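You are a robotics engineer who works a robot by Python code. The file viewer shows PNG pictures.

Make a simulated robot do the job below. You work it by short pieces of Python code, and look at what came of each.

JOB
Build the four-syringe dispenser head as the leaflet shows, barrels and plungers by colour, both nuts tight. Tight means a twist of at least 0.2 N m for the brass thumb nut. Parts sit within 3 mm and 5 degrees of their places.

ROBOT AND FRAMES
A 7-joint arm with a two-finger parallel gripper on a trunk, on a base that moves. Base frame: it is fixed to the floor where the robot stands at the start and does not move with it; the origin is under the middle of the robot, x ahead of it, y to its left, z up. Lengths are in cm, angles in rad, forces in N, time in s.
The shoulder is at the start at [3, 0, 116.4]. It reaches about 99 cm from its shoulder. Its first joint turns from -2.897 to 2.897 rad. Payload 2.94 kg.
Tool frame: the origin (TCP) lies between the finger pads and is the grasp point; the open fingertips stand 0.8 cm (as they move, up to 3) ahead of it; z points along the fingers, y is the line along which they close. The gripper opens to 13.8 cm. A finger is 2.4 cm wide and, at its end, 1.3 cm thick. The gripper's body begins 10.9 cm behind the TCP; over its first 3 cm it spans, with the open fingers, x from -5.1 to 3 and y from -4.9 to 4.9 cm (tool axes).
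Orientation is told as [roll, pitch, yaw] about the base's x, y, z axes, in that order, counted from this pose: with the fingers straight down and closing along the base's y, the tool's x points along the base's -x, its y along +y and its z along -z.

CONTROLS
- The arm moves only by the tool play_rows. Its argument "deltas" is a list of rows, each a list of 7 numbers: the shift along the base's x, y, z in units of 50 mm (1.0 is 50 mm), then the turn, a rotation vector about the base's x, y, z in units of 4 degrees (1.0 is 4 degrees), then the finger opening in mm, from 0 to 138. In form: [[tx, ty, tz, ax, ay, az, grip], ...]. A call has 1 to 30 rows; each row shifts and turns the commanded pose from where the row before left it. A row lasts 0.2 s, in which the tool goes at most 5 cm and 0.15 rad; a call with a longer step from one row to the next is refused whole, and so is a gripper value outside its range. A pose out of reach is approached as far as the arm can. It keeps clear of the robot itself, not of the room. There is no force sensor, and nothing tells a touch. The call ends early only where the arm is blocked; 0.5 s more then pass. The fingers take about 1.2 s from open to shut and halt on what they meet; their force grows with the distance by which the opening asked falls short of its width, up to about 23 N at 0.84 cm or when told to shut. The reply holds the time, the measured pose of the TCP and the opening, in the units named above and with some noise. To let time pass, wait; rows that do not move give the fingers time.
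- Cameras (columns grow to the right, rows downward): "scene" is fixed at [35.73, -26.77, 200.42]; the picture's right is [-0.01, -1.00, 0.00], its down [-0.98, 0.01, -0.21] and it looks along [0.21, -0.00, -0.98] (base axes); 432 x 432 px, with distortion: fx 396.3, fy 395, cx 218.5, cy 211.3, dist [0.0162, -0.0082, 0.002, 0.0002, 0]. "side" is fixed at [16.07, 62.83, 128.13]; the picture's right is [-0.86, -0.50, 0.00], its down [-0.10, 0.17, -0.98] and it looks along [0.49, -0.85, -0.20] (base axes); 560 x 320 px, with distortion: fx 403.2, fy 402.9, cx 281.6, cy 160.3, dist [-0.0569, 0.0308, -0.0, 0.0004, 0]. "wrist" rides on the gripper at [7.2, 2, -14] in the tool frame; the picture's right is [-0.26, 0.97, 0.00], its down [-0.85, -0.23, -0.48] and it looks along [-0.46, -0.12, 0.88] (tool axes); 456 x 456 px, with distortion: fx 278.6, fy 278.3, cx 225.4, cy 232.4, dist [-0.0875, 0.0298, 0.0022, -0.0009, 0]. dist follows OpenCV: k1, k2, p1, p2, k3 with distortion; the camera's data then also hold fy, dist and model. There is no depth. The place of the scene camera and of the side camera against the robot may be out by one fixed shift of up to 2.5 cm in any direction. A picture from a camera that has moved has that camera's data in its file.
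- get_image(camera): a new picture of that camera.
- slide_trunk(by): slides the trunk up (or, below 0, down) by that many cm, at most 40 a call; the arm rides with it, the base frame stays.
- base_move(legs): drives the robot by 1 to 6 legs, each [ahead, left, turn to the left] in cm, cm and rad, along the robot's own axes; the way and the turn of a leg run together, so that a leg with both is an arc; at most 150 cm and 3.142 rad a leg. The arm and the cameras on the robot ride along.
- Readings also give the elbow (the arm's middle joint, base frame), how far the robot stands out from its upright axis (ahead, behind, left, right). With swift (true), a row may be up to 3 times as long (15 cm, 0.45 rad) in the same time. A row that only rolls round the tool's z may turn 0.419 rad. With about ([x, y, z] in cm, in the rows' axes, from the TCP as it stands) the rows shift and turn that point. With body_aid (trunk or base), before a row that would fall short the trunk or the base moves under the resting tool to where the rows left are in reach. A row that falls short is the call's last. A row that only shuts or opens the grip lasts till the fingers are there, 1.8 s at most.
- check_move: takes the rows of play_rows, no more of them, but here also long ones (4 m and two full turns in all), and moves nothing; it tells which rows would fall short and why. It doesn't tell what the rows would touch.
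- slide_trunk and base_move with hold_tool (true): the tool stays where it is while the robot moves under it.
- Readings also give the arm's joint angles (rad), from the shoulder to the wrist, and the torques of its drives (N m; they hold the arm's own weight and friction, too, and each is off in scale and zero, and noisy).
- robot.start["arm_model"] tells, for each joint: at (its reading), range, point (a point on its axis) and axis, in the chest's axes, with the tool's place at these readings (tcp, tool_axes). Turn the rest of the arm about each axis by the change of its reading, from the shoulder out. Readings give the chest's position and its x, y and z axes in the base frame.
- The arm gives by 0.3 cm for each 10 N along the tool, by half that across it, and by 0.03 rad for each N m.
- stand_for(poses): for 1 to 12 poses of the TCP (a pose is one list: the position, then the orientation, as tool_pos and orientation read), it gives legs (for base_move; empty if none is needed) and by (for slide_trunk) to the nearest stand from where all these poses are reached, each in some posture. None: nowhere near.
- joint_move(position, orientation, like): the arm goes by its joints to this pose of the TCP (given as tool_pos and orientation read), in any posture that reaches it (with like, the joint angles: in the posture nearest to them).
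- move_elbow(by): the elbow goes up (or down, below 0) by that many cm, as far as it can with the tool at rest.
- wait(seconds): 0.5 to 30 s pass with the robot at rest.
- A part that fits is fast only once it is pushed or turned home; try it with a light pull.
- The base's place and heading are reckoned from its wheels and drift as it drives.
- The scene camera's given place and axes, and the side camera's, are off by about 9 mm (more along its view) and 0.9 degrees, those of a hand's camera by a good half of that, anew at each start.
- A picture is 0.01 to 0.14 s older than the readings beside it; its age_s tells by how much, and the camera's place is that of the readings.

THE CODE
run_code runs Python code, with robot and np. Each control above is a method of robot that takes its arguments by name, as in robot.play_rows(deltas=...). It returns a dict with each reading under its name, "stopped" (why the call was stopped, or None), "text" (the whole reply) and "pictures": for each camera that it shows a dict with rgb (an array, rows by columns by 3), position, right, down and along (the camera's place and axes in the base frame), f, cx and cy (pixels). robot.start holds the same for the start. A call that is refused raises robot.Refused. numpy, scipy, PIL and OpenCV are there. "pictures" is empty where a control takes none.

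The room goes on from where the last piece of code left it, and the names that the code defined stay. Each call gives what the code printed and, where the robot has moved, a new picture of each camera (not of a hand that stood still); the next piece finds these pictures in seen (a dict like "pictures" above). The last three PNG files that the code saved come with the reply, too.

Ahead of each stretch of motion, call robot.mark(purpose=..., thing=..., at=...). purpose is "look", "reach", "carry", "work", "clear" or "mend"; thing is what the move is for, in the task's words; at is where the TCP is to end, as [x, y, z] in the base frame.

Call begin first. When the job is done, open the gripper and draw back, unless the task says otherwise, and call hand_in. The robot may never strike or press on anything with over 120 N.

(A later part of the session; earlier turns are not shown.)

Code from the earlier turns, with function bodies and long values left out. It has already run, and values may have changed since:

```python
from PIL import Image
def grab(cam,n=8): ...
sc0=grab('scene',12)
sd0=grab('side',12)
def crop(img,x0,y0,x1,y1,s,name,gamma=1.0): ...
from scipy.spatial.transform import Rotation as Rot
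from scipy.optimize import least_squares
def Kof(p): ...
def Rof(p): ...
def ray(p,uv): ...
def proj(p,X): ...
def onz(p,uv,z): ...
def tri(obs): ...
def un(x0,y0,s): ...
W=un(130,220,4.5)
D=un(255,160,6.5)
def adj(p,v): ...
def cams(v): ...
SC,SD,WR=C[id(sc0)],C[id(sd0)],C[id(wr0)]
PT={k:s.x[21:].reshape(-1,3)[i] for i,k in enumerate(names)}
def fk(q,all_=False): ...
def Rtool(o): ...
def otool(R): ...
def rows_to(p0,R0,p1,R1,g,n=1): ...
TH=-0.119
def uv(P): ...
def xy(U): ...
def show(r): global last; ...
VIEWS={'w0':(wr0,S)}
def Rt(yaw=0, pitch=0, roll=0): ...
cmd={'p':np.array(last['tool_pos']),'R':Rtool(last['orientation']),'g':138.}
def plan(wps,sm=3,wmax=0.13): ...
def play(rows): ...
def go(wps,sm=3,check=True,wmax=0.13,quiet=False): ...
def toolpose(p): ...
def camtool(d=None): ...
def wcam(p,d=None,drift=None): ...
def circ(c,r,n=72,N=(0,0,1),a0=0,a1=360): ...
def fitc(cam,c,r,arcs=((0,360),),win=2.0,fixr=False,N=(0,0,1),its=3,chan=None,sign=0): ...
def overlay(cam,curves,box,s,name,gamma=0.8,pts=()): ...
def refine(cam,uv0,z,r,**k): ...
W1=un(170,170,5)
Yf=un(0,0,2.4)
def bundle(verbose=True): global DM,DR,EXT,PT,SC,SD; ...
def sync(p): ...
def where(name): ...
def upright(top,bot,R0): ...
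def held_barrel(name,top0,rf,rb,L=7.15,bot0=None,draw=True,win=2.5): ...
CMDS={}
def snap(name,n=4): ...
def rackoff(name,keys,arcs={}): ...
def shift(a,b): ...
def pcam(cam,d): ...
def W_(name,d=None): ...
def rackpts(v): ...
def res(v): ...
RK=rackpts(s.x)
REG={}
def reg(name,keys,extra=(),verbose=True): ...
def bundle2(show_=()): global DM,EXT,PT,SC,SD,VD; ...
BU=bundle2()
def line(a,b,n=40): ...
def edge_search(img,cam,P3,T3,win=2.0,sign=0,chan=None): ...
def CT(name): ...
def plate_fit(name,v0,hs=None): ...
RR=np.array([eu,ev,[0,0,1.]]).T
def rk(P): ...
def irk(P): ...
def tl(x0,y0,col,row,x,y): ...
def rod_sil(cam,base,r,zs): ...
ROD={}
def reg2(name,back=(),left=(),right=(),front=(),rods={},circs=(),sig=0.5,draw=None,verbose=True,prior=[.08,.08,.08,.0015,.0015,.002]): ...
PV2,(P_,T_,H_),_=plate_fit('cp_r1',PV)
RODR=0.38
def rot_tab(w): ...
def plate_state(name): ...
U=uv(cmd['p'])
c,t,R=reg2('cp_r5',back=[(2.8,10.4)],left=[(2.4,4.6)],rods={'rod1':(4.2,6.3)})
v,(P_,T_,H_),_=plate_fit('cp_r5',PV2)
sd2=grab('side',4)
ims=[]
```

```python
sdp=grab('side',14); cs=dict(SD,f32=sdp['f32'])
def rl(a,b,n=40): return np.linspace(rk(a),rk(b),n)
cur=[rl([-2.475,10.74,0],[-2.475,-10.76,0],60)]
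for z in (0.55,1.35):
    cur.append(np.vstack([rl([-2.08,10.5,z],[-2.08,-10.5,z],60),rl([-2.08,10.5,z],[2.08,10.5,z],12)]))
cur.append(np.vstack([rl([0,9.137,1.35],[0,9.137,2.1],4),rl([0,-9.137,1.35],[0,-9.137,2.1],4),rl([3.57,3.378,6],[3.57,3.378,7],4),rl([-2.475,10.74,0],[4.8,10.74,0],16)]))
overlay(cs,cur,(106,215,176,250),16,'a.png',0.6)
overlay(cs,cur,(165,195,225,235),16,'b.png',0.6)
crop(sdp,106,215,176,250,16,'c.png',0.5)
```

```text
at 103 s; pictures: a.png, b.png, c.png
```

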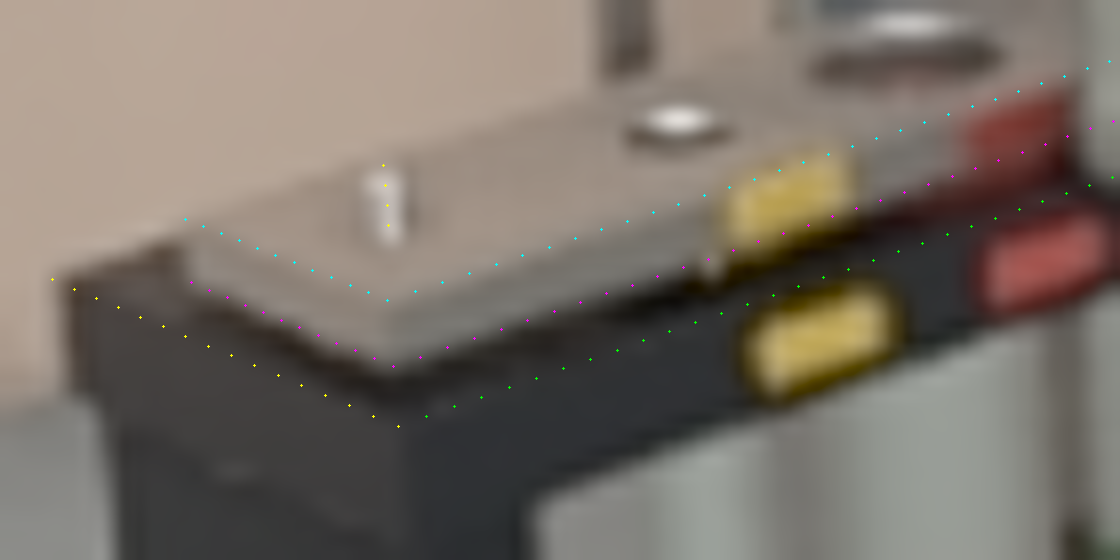

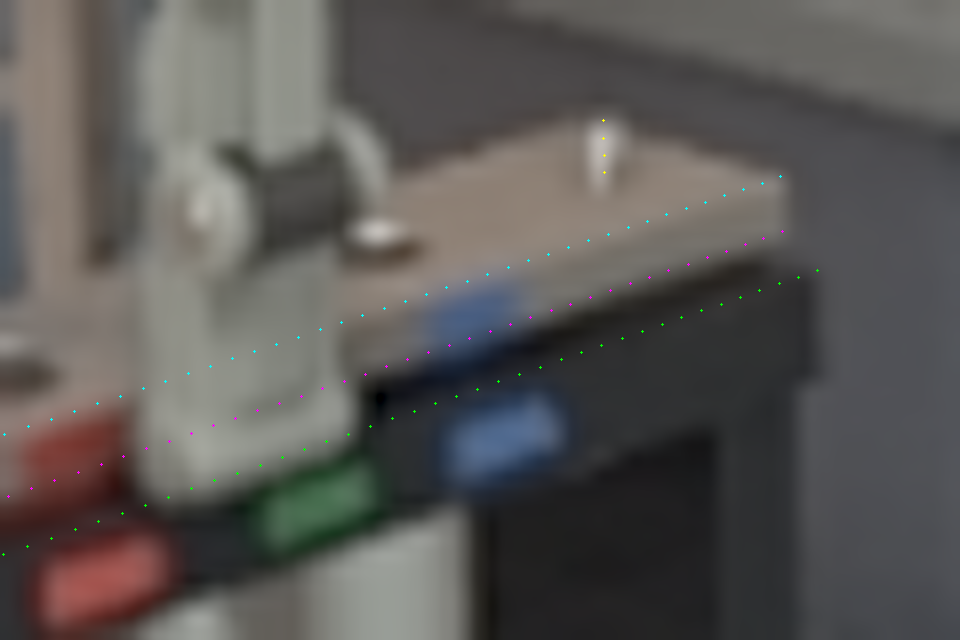

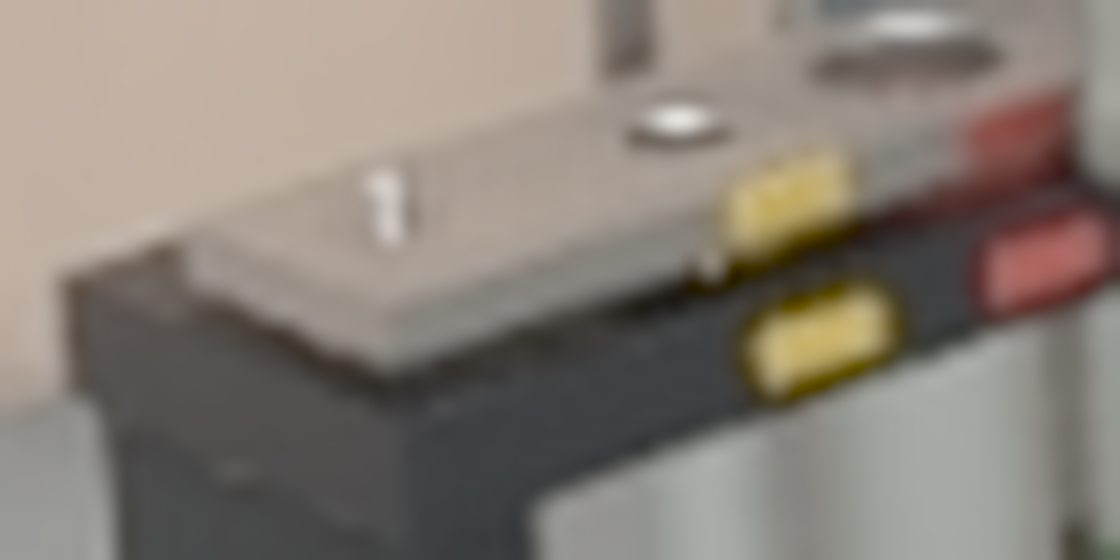

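```python
def fit_arc(P,r=None):
    P=np.array(P)[:,:2]; f=(lambda v:np.linalg.norm(P-v[:2],axis=1)-(v[2] if r is None else r))
    s=least_squares(f,[48.4,-35.7,1.2]); return s.x,np.abs(s.fun).max()
c=W_('cp_pre'); N3=un(365,0,8)
topa=[uv(onz(c,N3(x,y-720),89.86)) for x,y in [(213,724),(245,748),(290,758),(340,752),(385,738),(411,724)]]
print(np.array(topa)); print(fit_arc(topa),fit_arc(topa,1.2))
bota=[uv(onz(c,N3(x,y-720),89.0)) for x,y in [(108,745),(130,782),(175,806),(230,812),(290,800),(350,775)]]
print(fit_arc(bota),fit_arc(bota,1.2))
c=BU['C']['g_pre']; N1=un(385,0,8)
bota=[uv(onz(c,N1(x,y),89.0)) for x,y in [(128,232),(160,248),(200,249),(250,238),(300,215)]]
print(fit_arc(bota,1.2))
print('leg inner back foot',uv(onz(c,N1(465,135),88.45)))
cc,rr,e,_=fitc(dict(SC,f32=sc0['f32']),PT['nut1'],1.2); print('nut1',uv(cc),rr)
c=BU['C']['w1']; print('leg front foot (w1)',uv(onz(c,W1(652,103),88.45)),uv(onz(c,W1(664,101),88.45)))
print('stand top corners (w1)',uv(onz(c,W1(700,150),94.18)),uv(onz(c,W1(704,266),94.18)))
c=BU['C']['y_pre']; print('stand edges',[uv(onz(c,Yf(*p),94.18)).round(2) for p in [(503,246),(545,388),(1090,88),(1090,253)]])
c=W_('cp_up'); crop(c,300,0,456,120,7,'a.png',0.6)
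crop(VIEWS['y_at'][0],300,20,456,200,6,'b.png',0.6)
crop(VIEWS['cp_pre'][0],0,0,456,130,2.6,'c.png',0.6)
```

```text
[[ 49.634 -36.803  89.86 ]
 [ 49.831 -36.584  89.86 ]
 [ 49.971 -36.274  89.86 ]
 [ 50.027 -35.93   89.86 ]
 [ 50.028 -35.623  89.86 ]
 [ 49.994 -35.448  89.86 ]]
(array([ 48.642, -35.825,   1.4  ]), np.float64(0.011150029553661067)) (array([ 48.852, -35.878,   1.2  ]), np.float64(0.023860882544433304))
(array([ 48.647, -35.839,   1.529]), np.float64(0.02815538435993381)) (array([ 48.996, -35.964,   1.2  ]), np.float64(0.07325362603880303))
(array([ 49.109, -35.834,   1.2  ]), np.float64(0.08358097666937292))
leg inner back foot [ 49.879 -33.115  88.45 ]
nut1 [ 51.795 -27.359  89.864] 1.3165815181531575
leg front foot (w1) [ 45.077 -33.061  88.45 ] [ 45.059 -32.557  88.45 ]
stand top corners (w1) [ 45.019 -32.6    94.18 ] [ 49.989 -32.498  94.18 ]
stand edges [array([ 44.81, -56.49,  94.18]), array([ 49.82, -56.39,  94.18]), array([ 44.88, -37.39,  94.18]), array([ 49.9 , -36.89,  94.18])]
at 103 s; pictures: a.png, b.png, c.png
```

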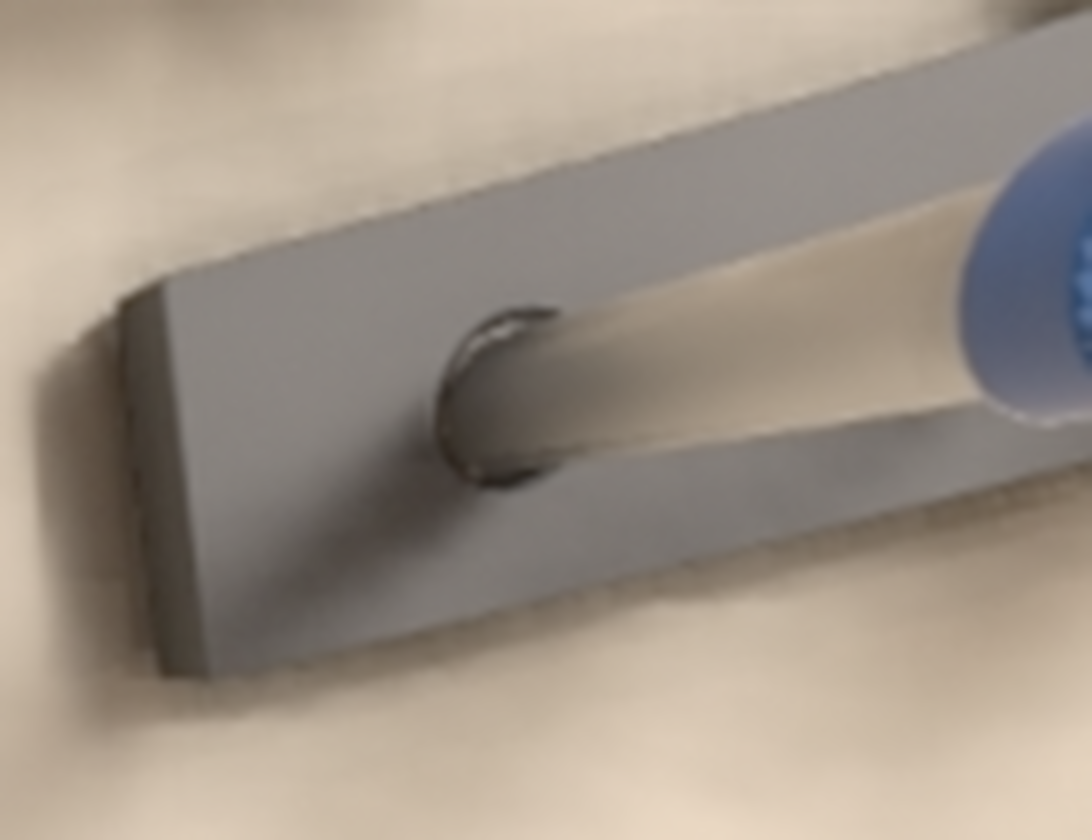

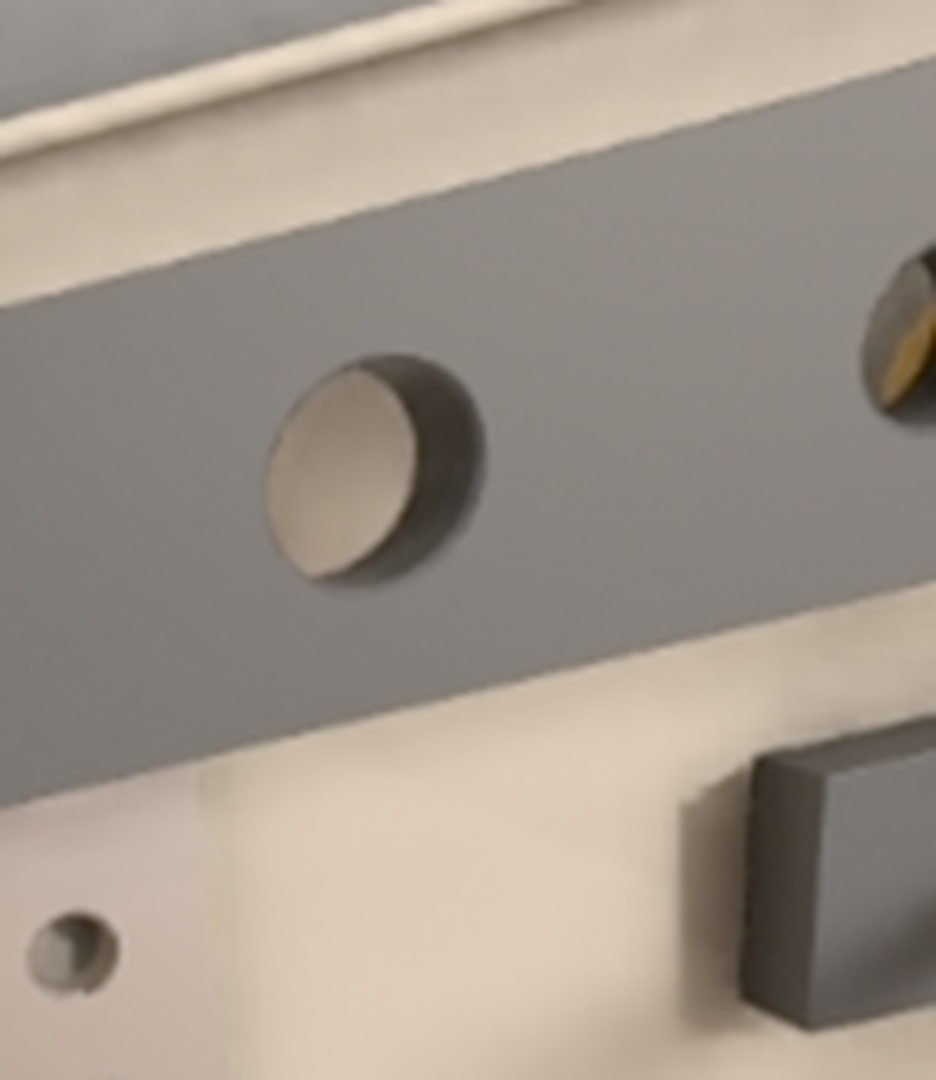

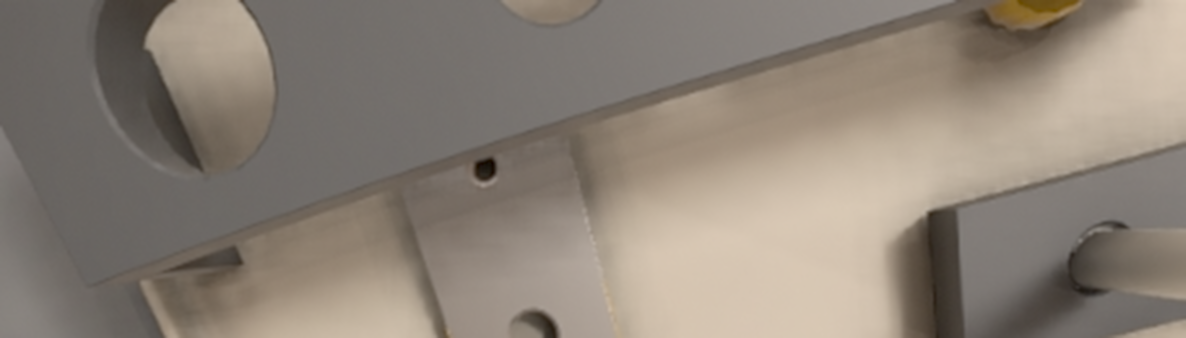

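```python
U=uv(cmd['p']); N1U=np.array([51.78,-27.38])
robot.mark(purpose='reach',thing='brass thumb nut',at=xy([*N1U,94.5]).tolist())
r=go([(U+[0,0,3.3],None,50,1.3),([70.5,14.5,106.5],None,46,2.2),([53,-22,106],Rt(),40,3.8),([N1U[0],N1U[1],102],None,38,2.6),([N1U[0],N1U[1],94.5],None,38,2.0)])
snap('n1_pre'); t,R=where('n1_pre'); c=W_('n1_pre')
cc,rr,e,E_=fitc(c,xy([*N1U,89.86]),1.3,arcs=((-80,60),(280,300)),win=3); o=R.T@(cc-t); print(uv(cc),rr,e,'in tool',o)
overlay(c,[circ(cc,rr)],(170,140,290,260),9,'a.png')
sd2=grab('side',4); crop(sd2,105,185,225,265,9,'b.png',0.7)
```

```text
t 109.1 uvz [ 51.655 -27.371  94.5  ] ori [-0.003, 0.004, -0.12] w 3.85 stopped None
  q [0.724, 0.632, 0.15, 1.997, -0.182, 0.529, -0.326] 
  tau [-0.23, -15.91, 0.54, -4.27, 0.02, -0.05, 0.03] chest [8.6, -8.22, 123.13] base [8.89, -8.12, -0.004]
  rows 28 meas-cmd [-0.125  0.009  0.   ] [-0.003  0.004 -0.001]
n1_pre tool [ 51.818 -27.301  94.61 ] rpy(table) [-0.002  0.    -0.001] cmd [ 51.78 -27.38  94.5 ]
[ 51.88  -27.396  89.86 ] 1.3004418357461525 0.1800433833559192 in tool [-0.065 -0.087  4.75 ]
at 109 s; pictures: scene, wrist, side, a.png, b.png
```

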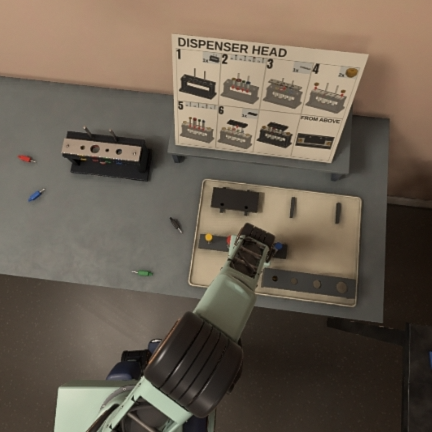

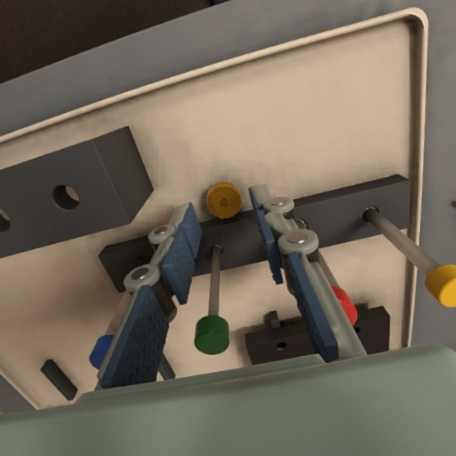

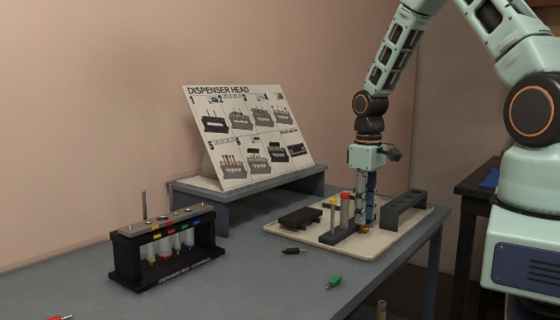

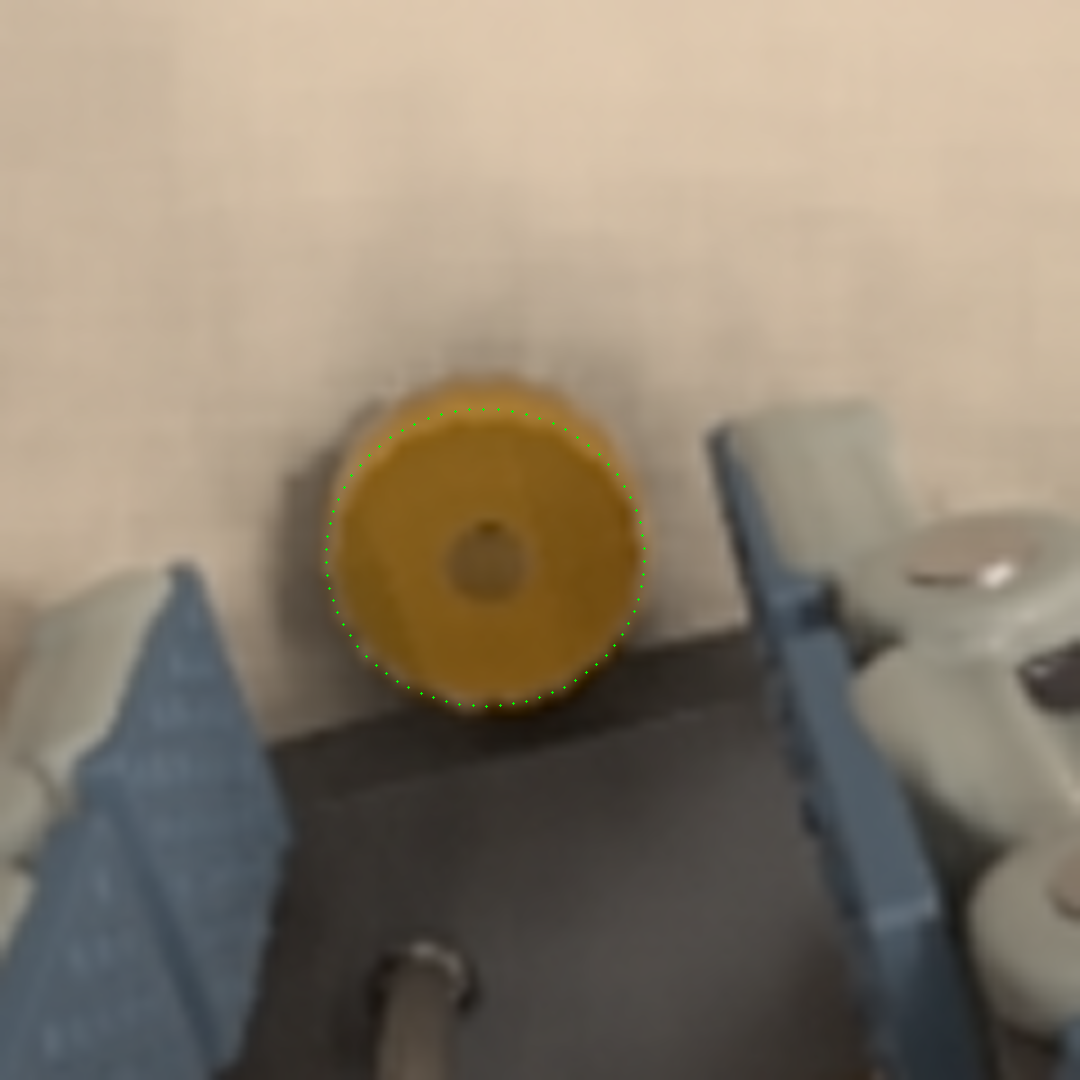

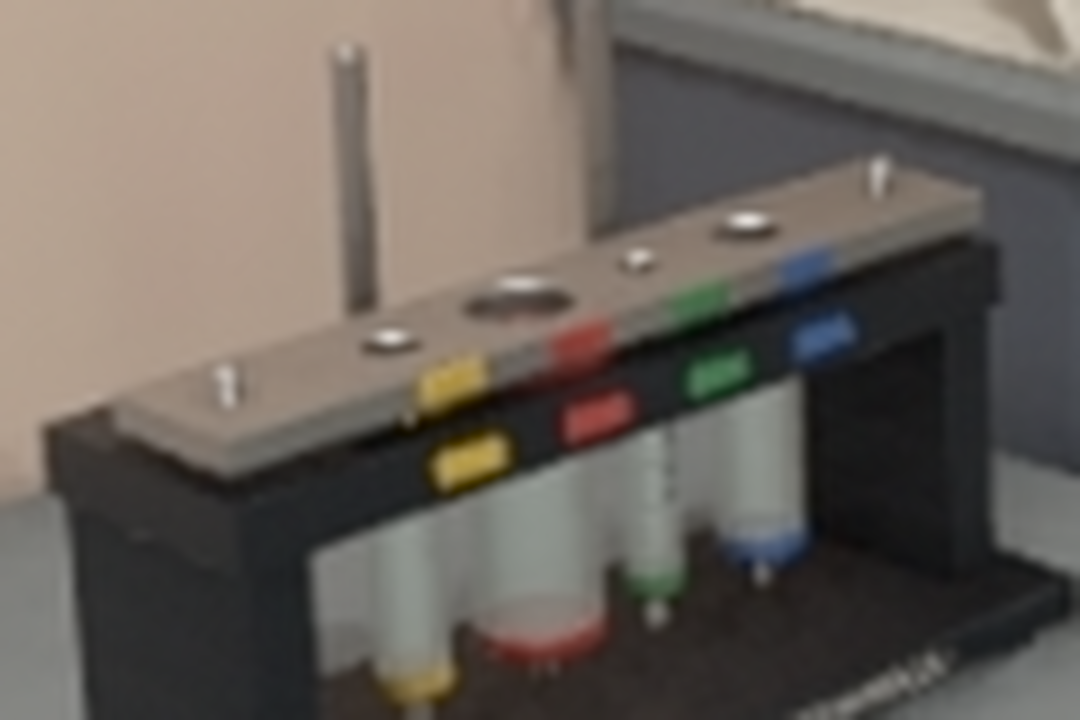

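```python
Nn=un(170,140,9)
print('block front foot',uv(onz(c,Nn(280,744),88.43)),uv(onz(c,Nn(735,632),88.43)))
print('nut tri',uv(tri([(c,Nn(487,560)),(SD,D(711,434)),(BU['C']['w0'],W(780,263)),(BU['C']['w1'],W1(796,245))])[0]))
U=uv(cmd['p'])+[0.05,-0.07,0]
robot.mark(purpose='reach',thing='brass thumb nut',at=xy([U[0],U[1],91.75]).tolist())
r=go([([U[0],U[1],92.6],None,35,1.0),([U[0],U[1],91.75],None,34,0.45)],sm=2)
snap('n1_at'); t,R=where('n1_at'); c=W_('n1_at')
cc,rr,e,E_=fitc(c,xy([*N1U,89.86]),1.3,arcs=((-80,60),(280,300)),win=3); o=R.T@(cc-t); print(uv(cc),rr,e,'in tool',o)
c2,r2,e,E_=fitc(c,cc,0.33,win=2); print(uv(c2),r2,e,'in tool',R.T@(c2-t))
overlay(c,[circ(cc,rr),circ(c2,r2,24)],(180,165,275,260),11,'a.png')
```

```text
block front foot [ 53.648 -29.837  88.43 ] [ 53.655 -25.594  88.43 ]
nut tri [ 51.854 -27.384  89.828]
t 110.8 uvz [ 51.94  -27.478  91.86 ] ori [-0.003, 0.005, -0.12] w 3.34 stopped None
  q [0.71, 0.696, 0.133, 1.984, -0.194, 0.476, -0.316] 
  tau [-0.28, -15.52, 0.6, -4.09, 0.04, 0.15, 0.07] chest [8.62, -8.21, 123.13] base [8.89, -8.12, -0.004]
  rows 5 meas-cmd [ 0.11  -0.028  0.11 ] [-0.002  0.005 -0.001]
n1_at tool [ 51.865 -27.378  91.939] rpy(table) [-0.001  0.003  0.   ] cmd [ 51.83 -27.45  91.75]
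[ 51.922 -27.404  89.86 ] 1.2507407439546354 0.19118776323819694 in tool [-0.063 -0.025  2.079]
[ 51.887 -27.393  89.86 ] 0.3339406699002936 0.09633196443178882 in tool [-0.028 -0.014  2.079]
at 111 s; pictures: scene, wrist, side, a.png
```

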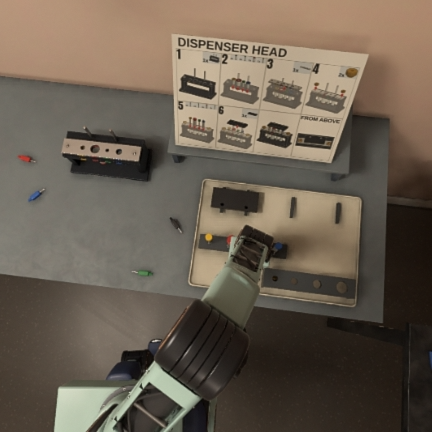

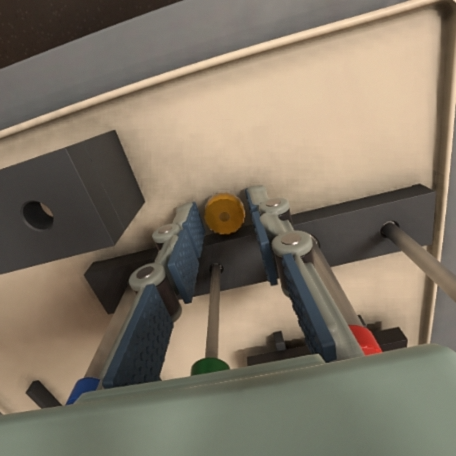

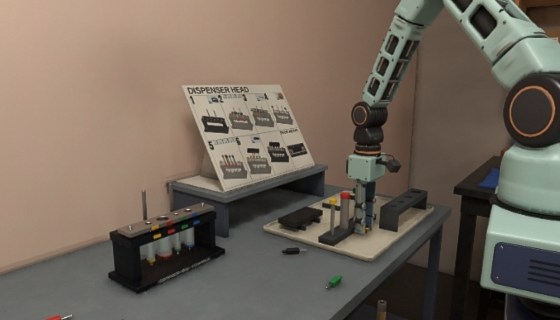

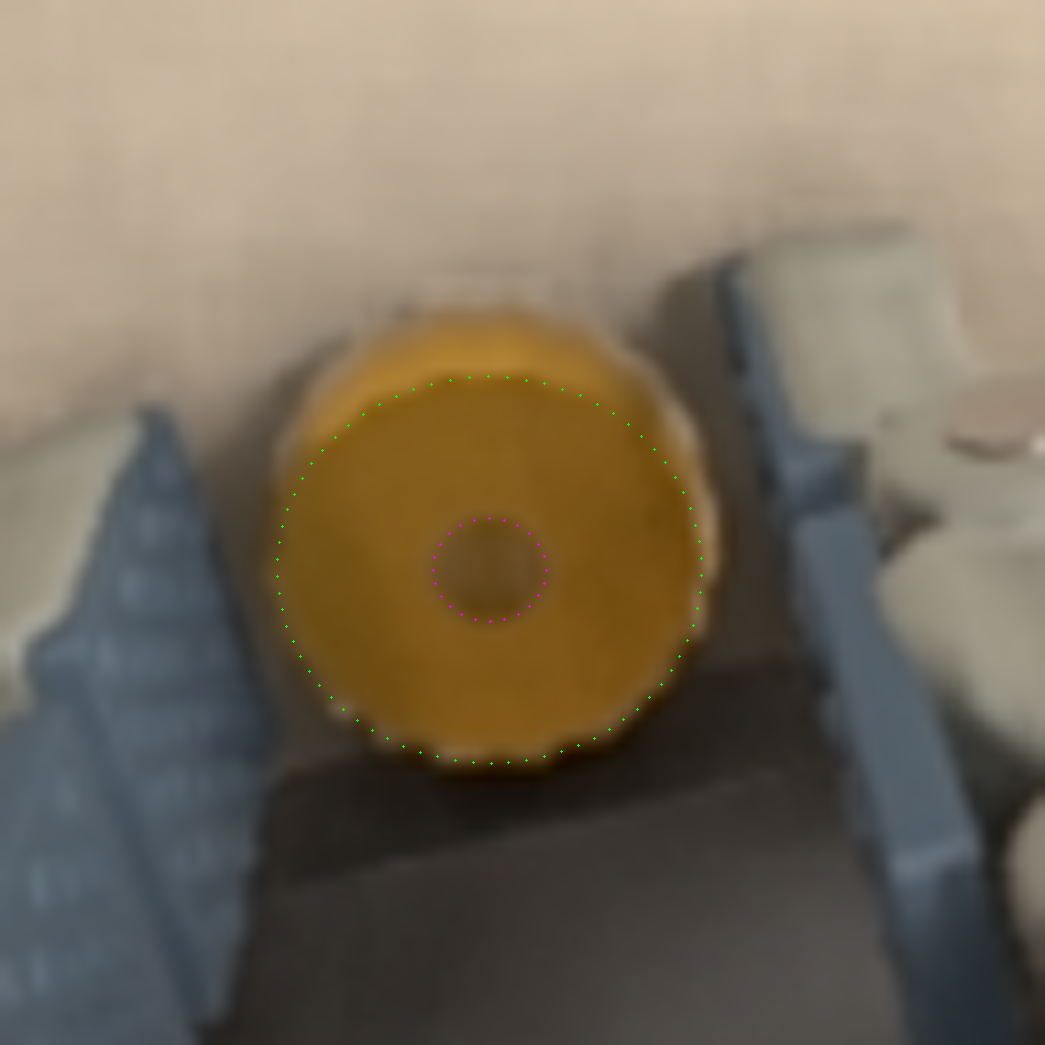

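```python
U=uv(cmd['p'])
r=go([(None,None,29,1),(None,None,25,1),(None,None,15,1),(None,None,15,1)],sm=1,quiet=True); print(r['gripper_width'])
snap('n1_grip',3)
if 2.3<r['gripper_width']<2.75:
    robot.mark(purpose='carry',thing='brass thumb nut',at=xy([75.47,24.2,103.6]).tolist())
    r=go([(U+[-0.1,0,2],None,None,1.0),(U+[-0.3,0.3,10],None,None,2.6),(U+[1.0,2.5,14.5],None,None,2.6)])
    ch0=np.array(r['chest position']); tp0=np.array(r['tool_pos'])
    r=robot.base_move(legs=[[1.05,8.95,0]]); show(r); print(r['chest axes'])
    dch=np.array(r['chest position'])-ch0; print(dch,np.array(r['tool_pos'])-tp0)
    cmd['p']=cmd['p']+dch
    snap('n1_b',4); crop(VIEWS['n1_b'][0],180,165,275,260,11,'a.png')
```

```text
2.57
t 115.2 uvz [ 52.797 -24.878 106.36 ] ori [-0.003, 0.005, -0.12] w 2.57 stopped None
  q [0.742, 0.389, 0.243, 1.955, -0.129, 0.815, -0.307] 
  tau [0.52, -13.22, 0.67, -6.3, 0.1, -0.03, -0.04] chest [8.62, -8.22, 123.17] base [8.89, -8.12, -0.004]
  rows 11 meas-cmd [-0.033  0.072  0.11 ] [-0.002  0.005 -0.001]
t 116.9 uvz [ 52.541 -15.915 106.31 ] ori [-0.003, 0.005, -0.122] w 2.57 stopped None
  q [0.742, 0.389, 0.243, 1.957, -0.129, 0.813, -0.307] 
  tau [0.06, -13.85, 0.34, -5.95, -0.06, 0.0, 0.02] chest [9.64, 0.8, 123.18] base [9.72, 0.77, -0.005]
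[[1.0, -0.0021, -0.0001], [0.0021, 1.0, -0.0002], [0.0001, 0.0002, 1.0]]
[1.02 9.02 0.01] [ 0.81  8.93 -0.05]
at 117 s; pictures: scene, wrist, side, a.png
```

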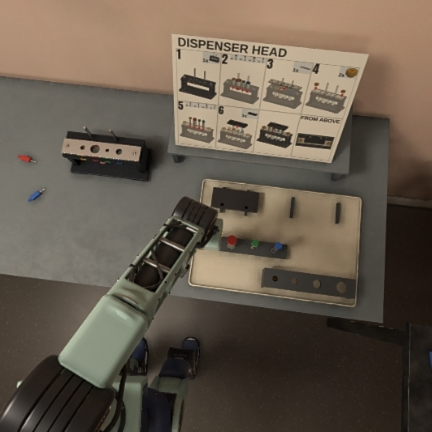

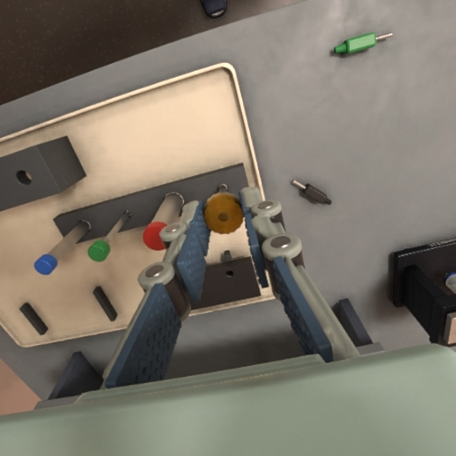

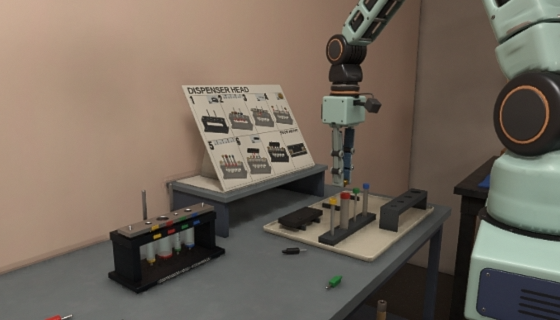

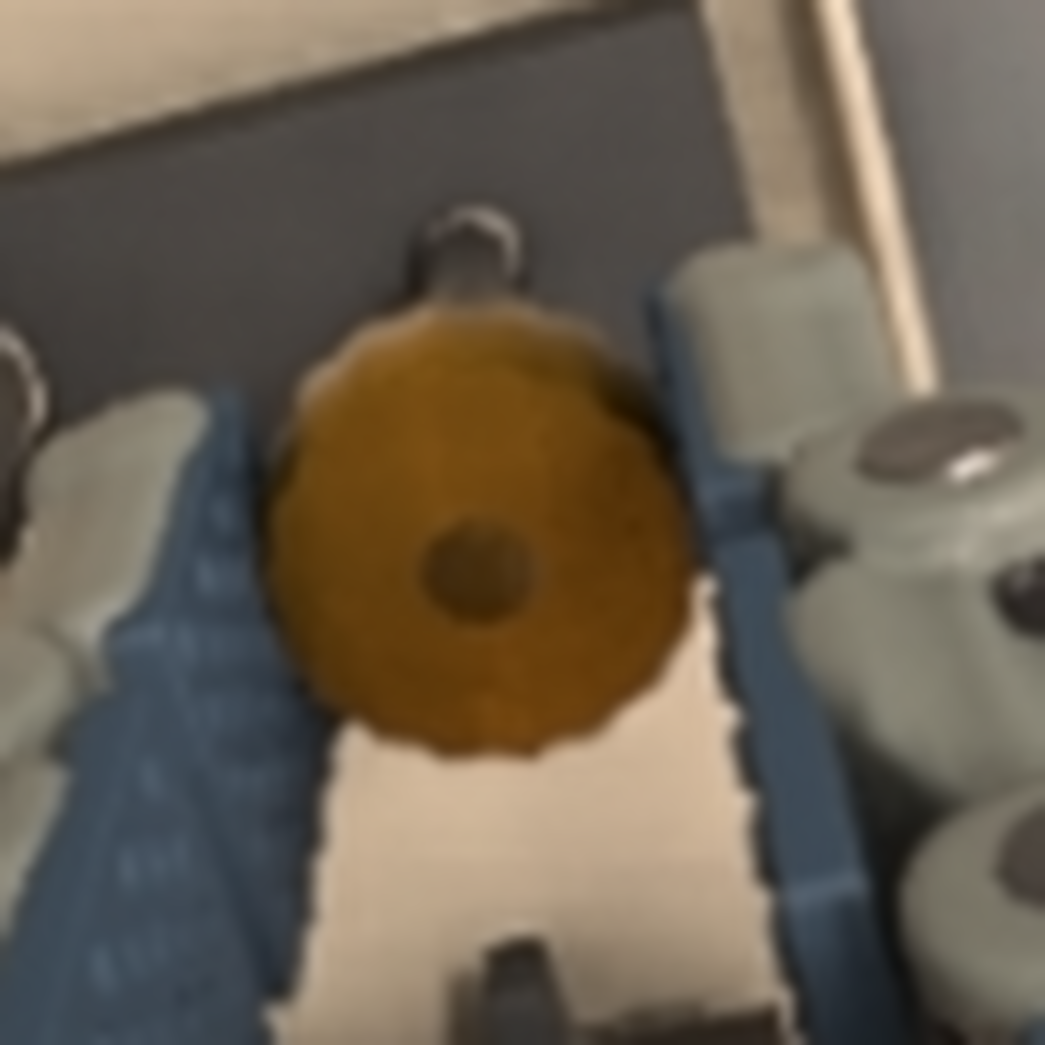

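```python
S1=uv(RK['stud1']); S2=uv(RK['stud2'])
r=go([([58,-4,107],Rt(0.8),None,2.6),([66,14,107],Rt(2.2),None,2.6),([72.5,23,106.5],Rt(3.0),None,2.2),([S1[0],S1[1],105.2],Rt(np.pi),None,1.2)],wmax=0.14)
snap('n1_r1',5); where('n1_r1'); c=W_('n1_r1')
def rack_curves():
    return [np.vstack([rl([4.797,10.74,0],[4.797,-10.76,0],60),rl([-2.475,10.74,0],[-2.475,-10.76,0],60),rl([-2.475,10.74,0],[4.8,10.74,0],20),rl([-2.475,-10.76,0],[4.8,-10.76,0],20)]),
            np.vstack([rl([2.08,10.5,1.3],[2.08,-10.5,1.3],60),rl([-2.08,10.5,1.3],[-2.08,-10.5,1.3],60),rl([-2.08,10.5,1.3],[2.08,10.5,1.3],12),rl([-2.08,-10.5,1.3],[2.08,-10.5,1.3],12)]),
            np.vstack([circ(ROD[k]+[0,0,7.0],0.38,16) for k in ROD]+[circ(rk([0,s_,2.1]),0.28,12) for s_ in (9.137,-9.137)])]
overlay(c,rack_curves(),(120,60,456,300),3.4,'a.png',0.7)
```

```text
t 122.7 uvz [ 75.346  24.236 105.34 ] ori [-0.001, 0.006, 3.015] w 2.57 stopped None
  q [0.101, 1.121, 0.833, 0.885, -0.749, 1.37, -2.496] 
  tau [0.57, -23.31, 4.83, -5.94, -0.03, -0.05, 0.01] chest [9.64, 0.82, 123.14] base [9.72, 0.8, -0.005]
  rows 27 meas-cmd [-0.121  0.026  0.14 ] [ 0.    -0.006 -0.008]
n1_r1 tool [ 75.441  24.213 105.245] rpy(table) [0.    0.005 3.136] cmd [ 75.466  24.21  105.2  ]
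at 123 s; pictures: scene, wrist, side, a.png
```

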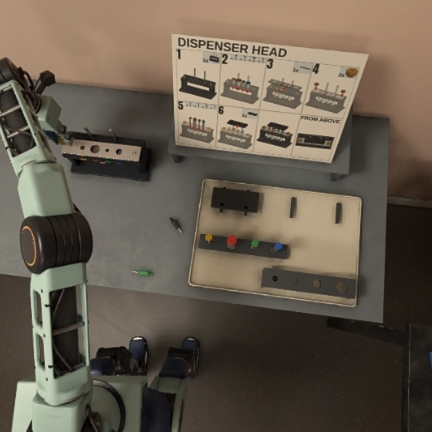

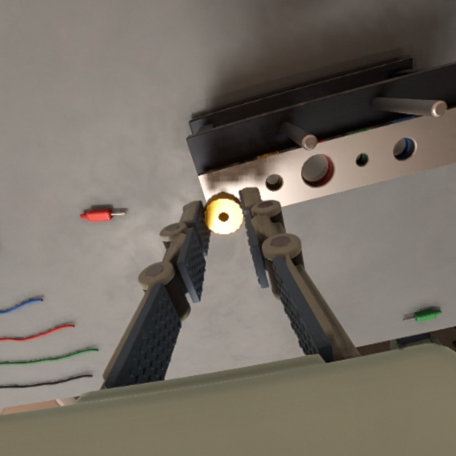

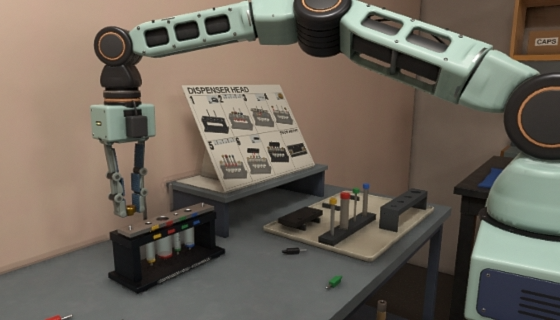

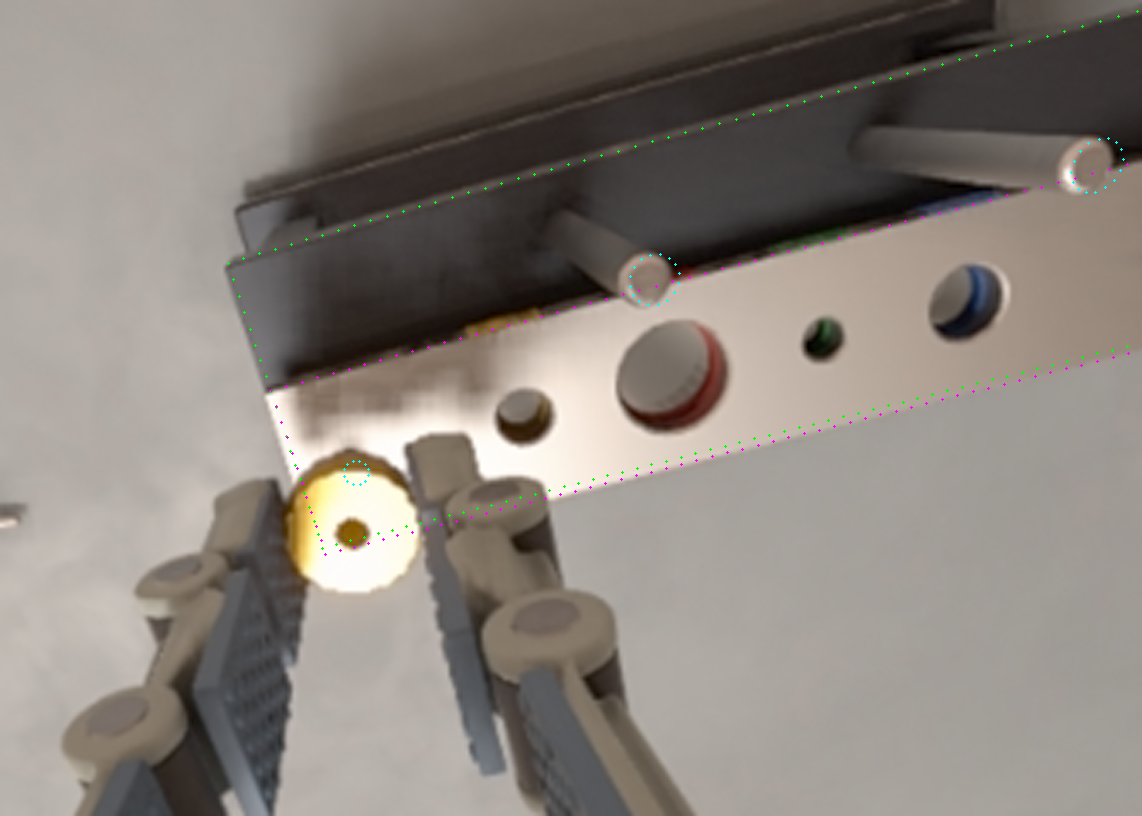

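```python
EDG={'back':(lambda s:[4.797,s,0],[0,1,0]),'front':(lambda s:[-2.475,s,0],[0,1,0]),'left':(lambda s:[s,10.74,0],[1,0,0]),'right':(lambda s:[s,-10.76,0],[1,0,0]),
     'pb':(lambda s:[2.08,s,1.3],[0,1,0]),'pf':(lambda s:[-2.08,s,1.3],[0,1,0]),'pl':(lambda s:[s,10.48,1.3],[1,0,0]),'pr':(lambda s:[s,-10.48,1.3],[1,0,0])}
D0=np.zeros(6)
def reg3(name,edges={},rods={},circs=(),sig=0.5,verbose=True,prior=[.1,.1,.08,.0015,.0015,.002],d0=None,wins=(3.5,2,1.2,1.2)):
    c0=W_(name); dp=D0.copy(); d=dp.copy() if d0 is None else np.array(d0,float)
    def model(c):
        P=[];T=[];G=[]
        for nm,rs in edges.items():
            fn,tt=EDG[nm]
            for a,b in rs:
                ss=np.arange(a,b,0.25); P+=list(rk([fn(s) for s in ss])); T+=[RR@tt]*len(ss); G+=[nm]*len(ss)
        for k,(a,b) in rods.items():
            p_,t_=rod_sil(c,ROD[k],RODR,np.arange(a,b,0.3)); P+=list(p_); T+=list(t_); G+=[k]*len(p_)
        for nm,cc,r_,arcs in circs:
            for a,b in arcs:
                n=max(3,int((b-a)/15)); p_=circ(cc,r_,n,a0=a,a1=b); P+=list(p_); T+=list(np.cross([0,0,1.],p_-cc)/r_); G+=[nm]*n
        P=np.array(P); q=proj(c,P); m=np.all((q>5)&(q<450),1)
        return P[m],np.array(T)[m],np.array(G)[m]
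    for w_ in wins:
        c=pcam(c0,d); P,T,G=model(c); E_,n,ok=edge_search(c0['f32'],c,P,T,win=w_)
        f=lambda d:np.r_[np.sum((proj(pcam(c0,d),P)-E_)*n,1)[ok]/sig,(d-dp)/prior]
        s=least_squares(f,d,loss='soft_l1',f_scale=0.6); d=s.x
    t,R=toolpose(VIEWS[name][0]); t2=t+d[:3]; R2=Rot.from_rotvec(d[3:]).as_matrix()@R; c=pcam(c0,d); rs=s.fun[:-6]*sig
    if verbose:
        print(name,'reg',uv(d[:3]),d[3:].round(4),'true',uv(t2),'true-cmd',uv(t2-CMDS[name][0]),'rpy',otool(Rot.from_euler('z',-TH).as_matrix()@R2).round(4))
        print('   ',{str(g):(int((G[ok]==g).sum()),float(np.median(rs[G[ok]==g]).round(2)),float(np.median(np.abs(rs[G[ok]==g])).round(2))) for g in set(G[ok])})
    REG[name]=(c,t2,R2); globals()['LASTP']=P; globals()['LASTD']=d; return REG[name]
PH={'y':(5.076,0.62),'r':(1.701,1.25),'g':(-1.68,0.45),'b':(-4.866,0.8)}
NF=dict(edges={'pf':[(-9,5)],'pl':[(0.6,2)],'left':[(2.6,4.6)],'pb':[(6.5,10.3)]},rods={'rod1':(1.5,6.0),'rod2':(1.5,6.0)})
c,t,R=reg3('n1_r1',prior=[.3,.3,.1,.002,.002,.004],wins=(5,3,1.5,1.2),**NF)
for k,(s_,r_) in PH.items():
    cc,rr,e,_=fitc(c,rk([0,s_,1.3]),r_+0.05,win=2); print(k,irk(cc)-[0,s_,0],round(rr,2),round(e,2))
ct=CT('n1_b'); 
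for zz in (1.95,2.05,2.15):
    c2,r2,e,_=fitc(ct,[0,0,zz],0.33,win=2.5); print('nut hole in tool',c2,round(r2,3),round(e,2))
ct=CT('n1_r1'); c2,r2,e,_=fitc(ct,[0,0,2.05],0.33,win=2.5); print('now',c2,r2,e)
NUT=c2.copy(); NUTB=NUT+[0,0,1.43]
print('nut bottom vs stud',irk(t+R@NUTB)-[0,9.137,2.1])
overlay(c,[LASTP]+rack_curves()[2:],(160,70,456,250),4,'a.png',0.7)
sdp=grab('side',10); cs=dict(SD,f32=sdp['f32'])
overlay(cs,[circ(t+R@NUT,1.29,24),circ(t+R@NUTB,0.8,24),circ(rk([0,9.137,2.1]),0.28,12)],(110,195,150,240),22,'b.png',0.6)
```

```text
n1_r1 reg [ 0.022 -0.135 -0.051] [-0.    -0.    -0.003] true [ 75.463  24.078 105.193] true-cmd [-0.003 -0.132 -0.007] rpy [0.001 0.005 3.133]
    {'rod2': (29, -0.09, 0.39), 'pl': (6, -0.5, 0.5), 'rod1': (27, -0.39, 0.41), 'pf': (53, -0.0, 0.1), 'left': (8, 0.25, 0.25), 'pb': (16, -0.05, 0.1)}
y [0.004 0.033 1.3  ] 0.67 0.09
r [0.015 0.077 1.3  ] 1.26 0.19
g [0.005 0.099 1.3  ] 0.47 0.11
b [0.007 0.127 1.3  ] 0.82 0.09
nut hole in tool [ 0.028 -0.07   1.95 ] 0.33 0.1
nut hole in tool [-0.016 -0.083  2.05 ] 0.332 0.11
nut hole in tool [-0.06  -0.097  2.15 ] 0.334 0.1
now [-0.016 -0.065  2.05 ] 0.3198813517108034 0.10158968223112197
nut bottom vs stud [-0.001 -0.069  1.68 ]
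at 123 s; pictures: a.png, b.png
```

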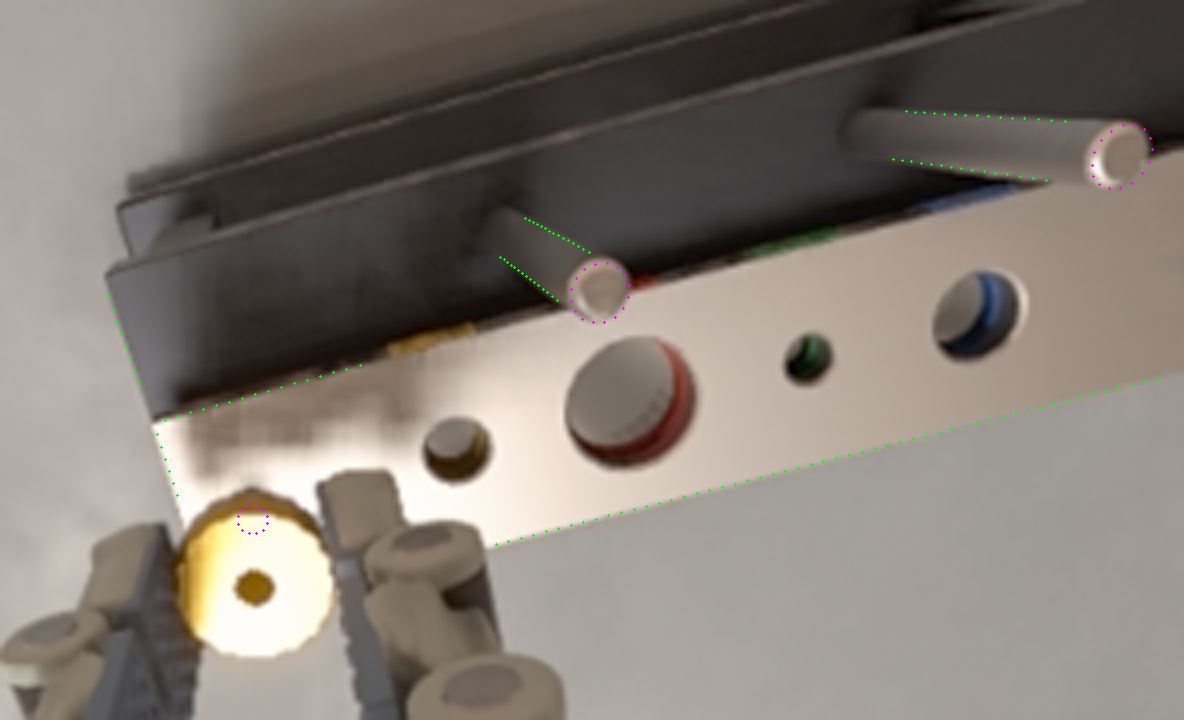

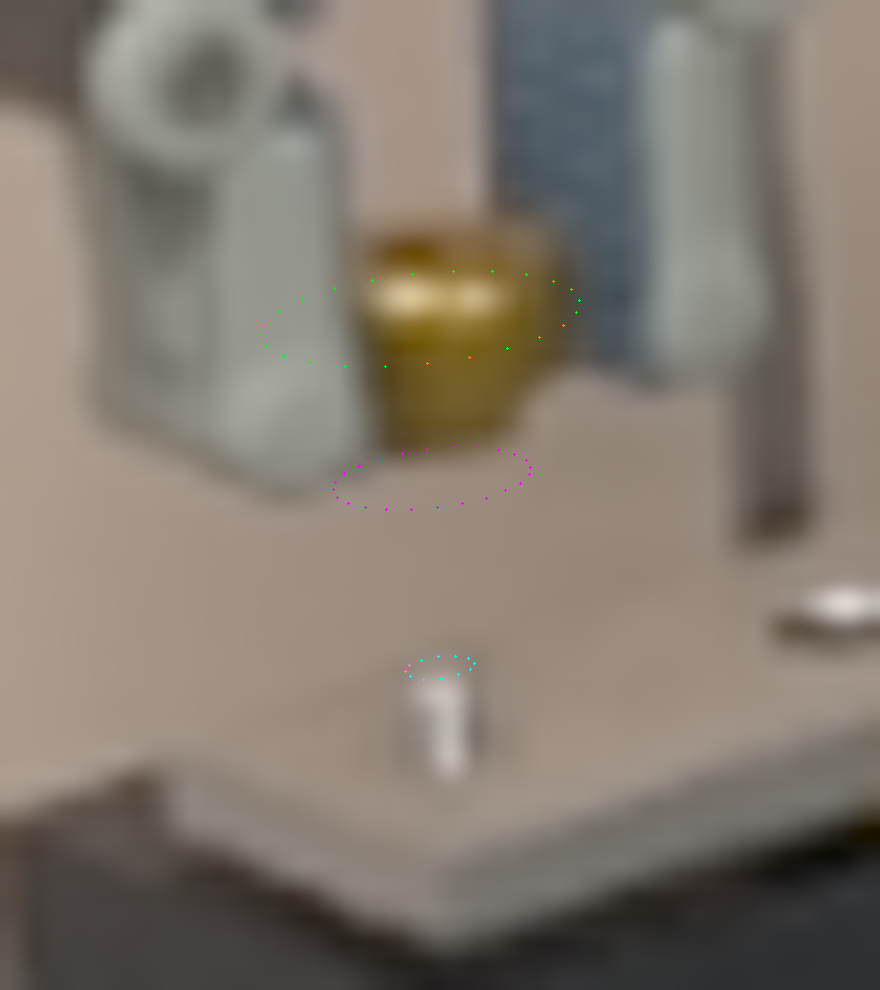

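```python
def tipcurves(t,R,w,ext=2.9):
    P=[]
    for sy in (1,-1):
        P+=[[x,sy*w/2,ext] for x in np.linspace(-1.2,1.2,9)]+[[sx*1.2,sy*w/2,z] for sx in(1,-1) for z in np.linspace(0.3,ext,9)]
    return np.array(P)@R.T+t
overlay(cs,[tipcurves(t,R,2.57),circ(t+R@[0,0,1.65],1.29,24),circ(t+R@[0,0,3.08],0.8,24),circ(ROD['rod1']+[0,0,7.0],0.38,12)],(110,180,155,235),20,'a.png',0.6)
ct=CT('n1_r1')
overlay(ct,[tipcurves(np.zeros(3),np.eye(3),2.57),circ([0.16,-0.02,1.65],1.29,36),circ([-0.016,-0.065,2.05],1.29,36)],(185,175,270,255),12,'b.png',0.6)
ct=CT('n1_b')
overlay(ct,[tipcurves(np.zeros(3),np.eye(3),2.57),circ([0.16,-0.03,1.65],1.29,36),circ([-0.016,-0.083,2.05],1.29,36)],(185,175,270,255),12,'c.png',0.6)
```

```text
at 123 s; pictures: a.png, b.png, c.png
```

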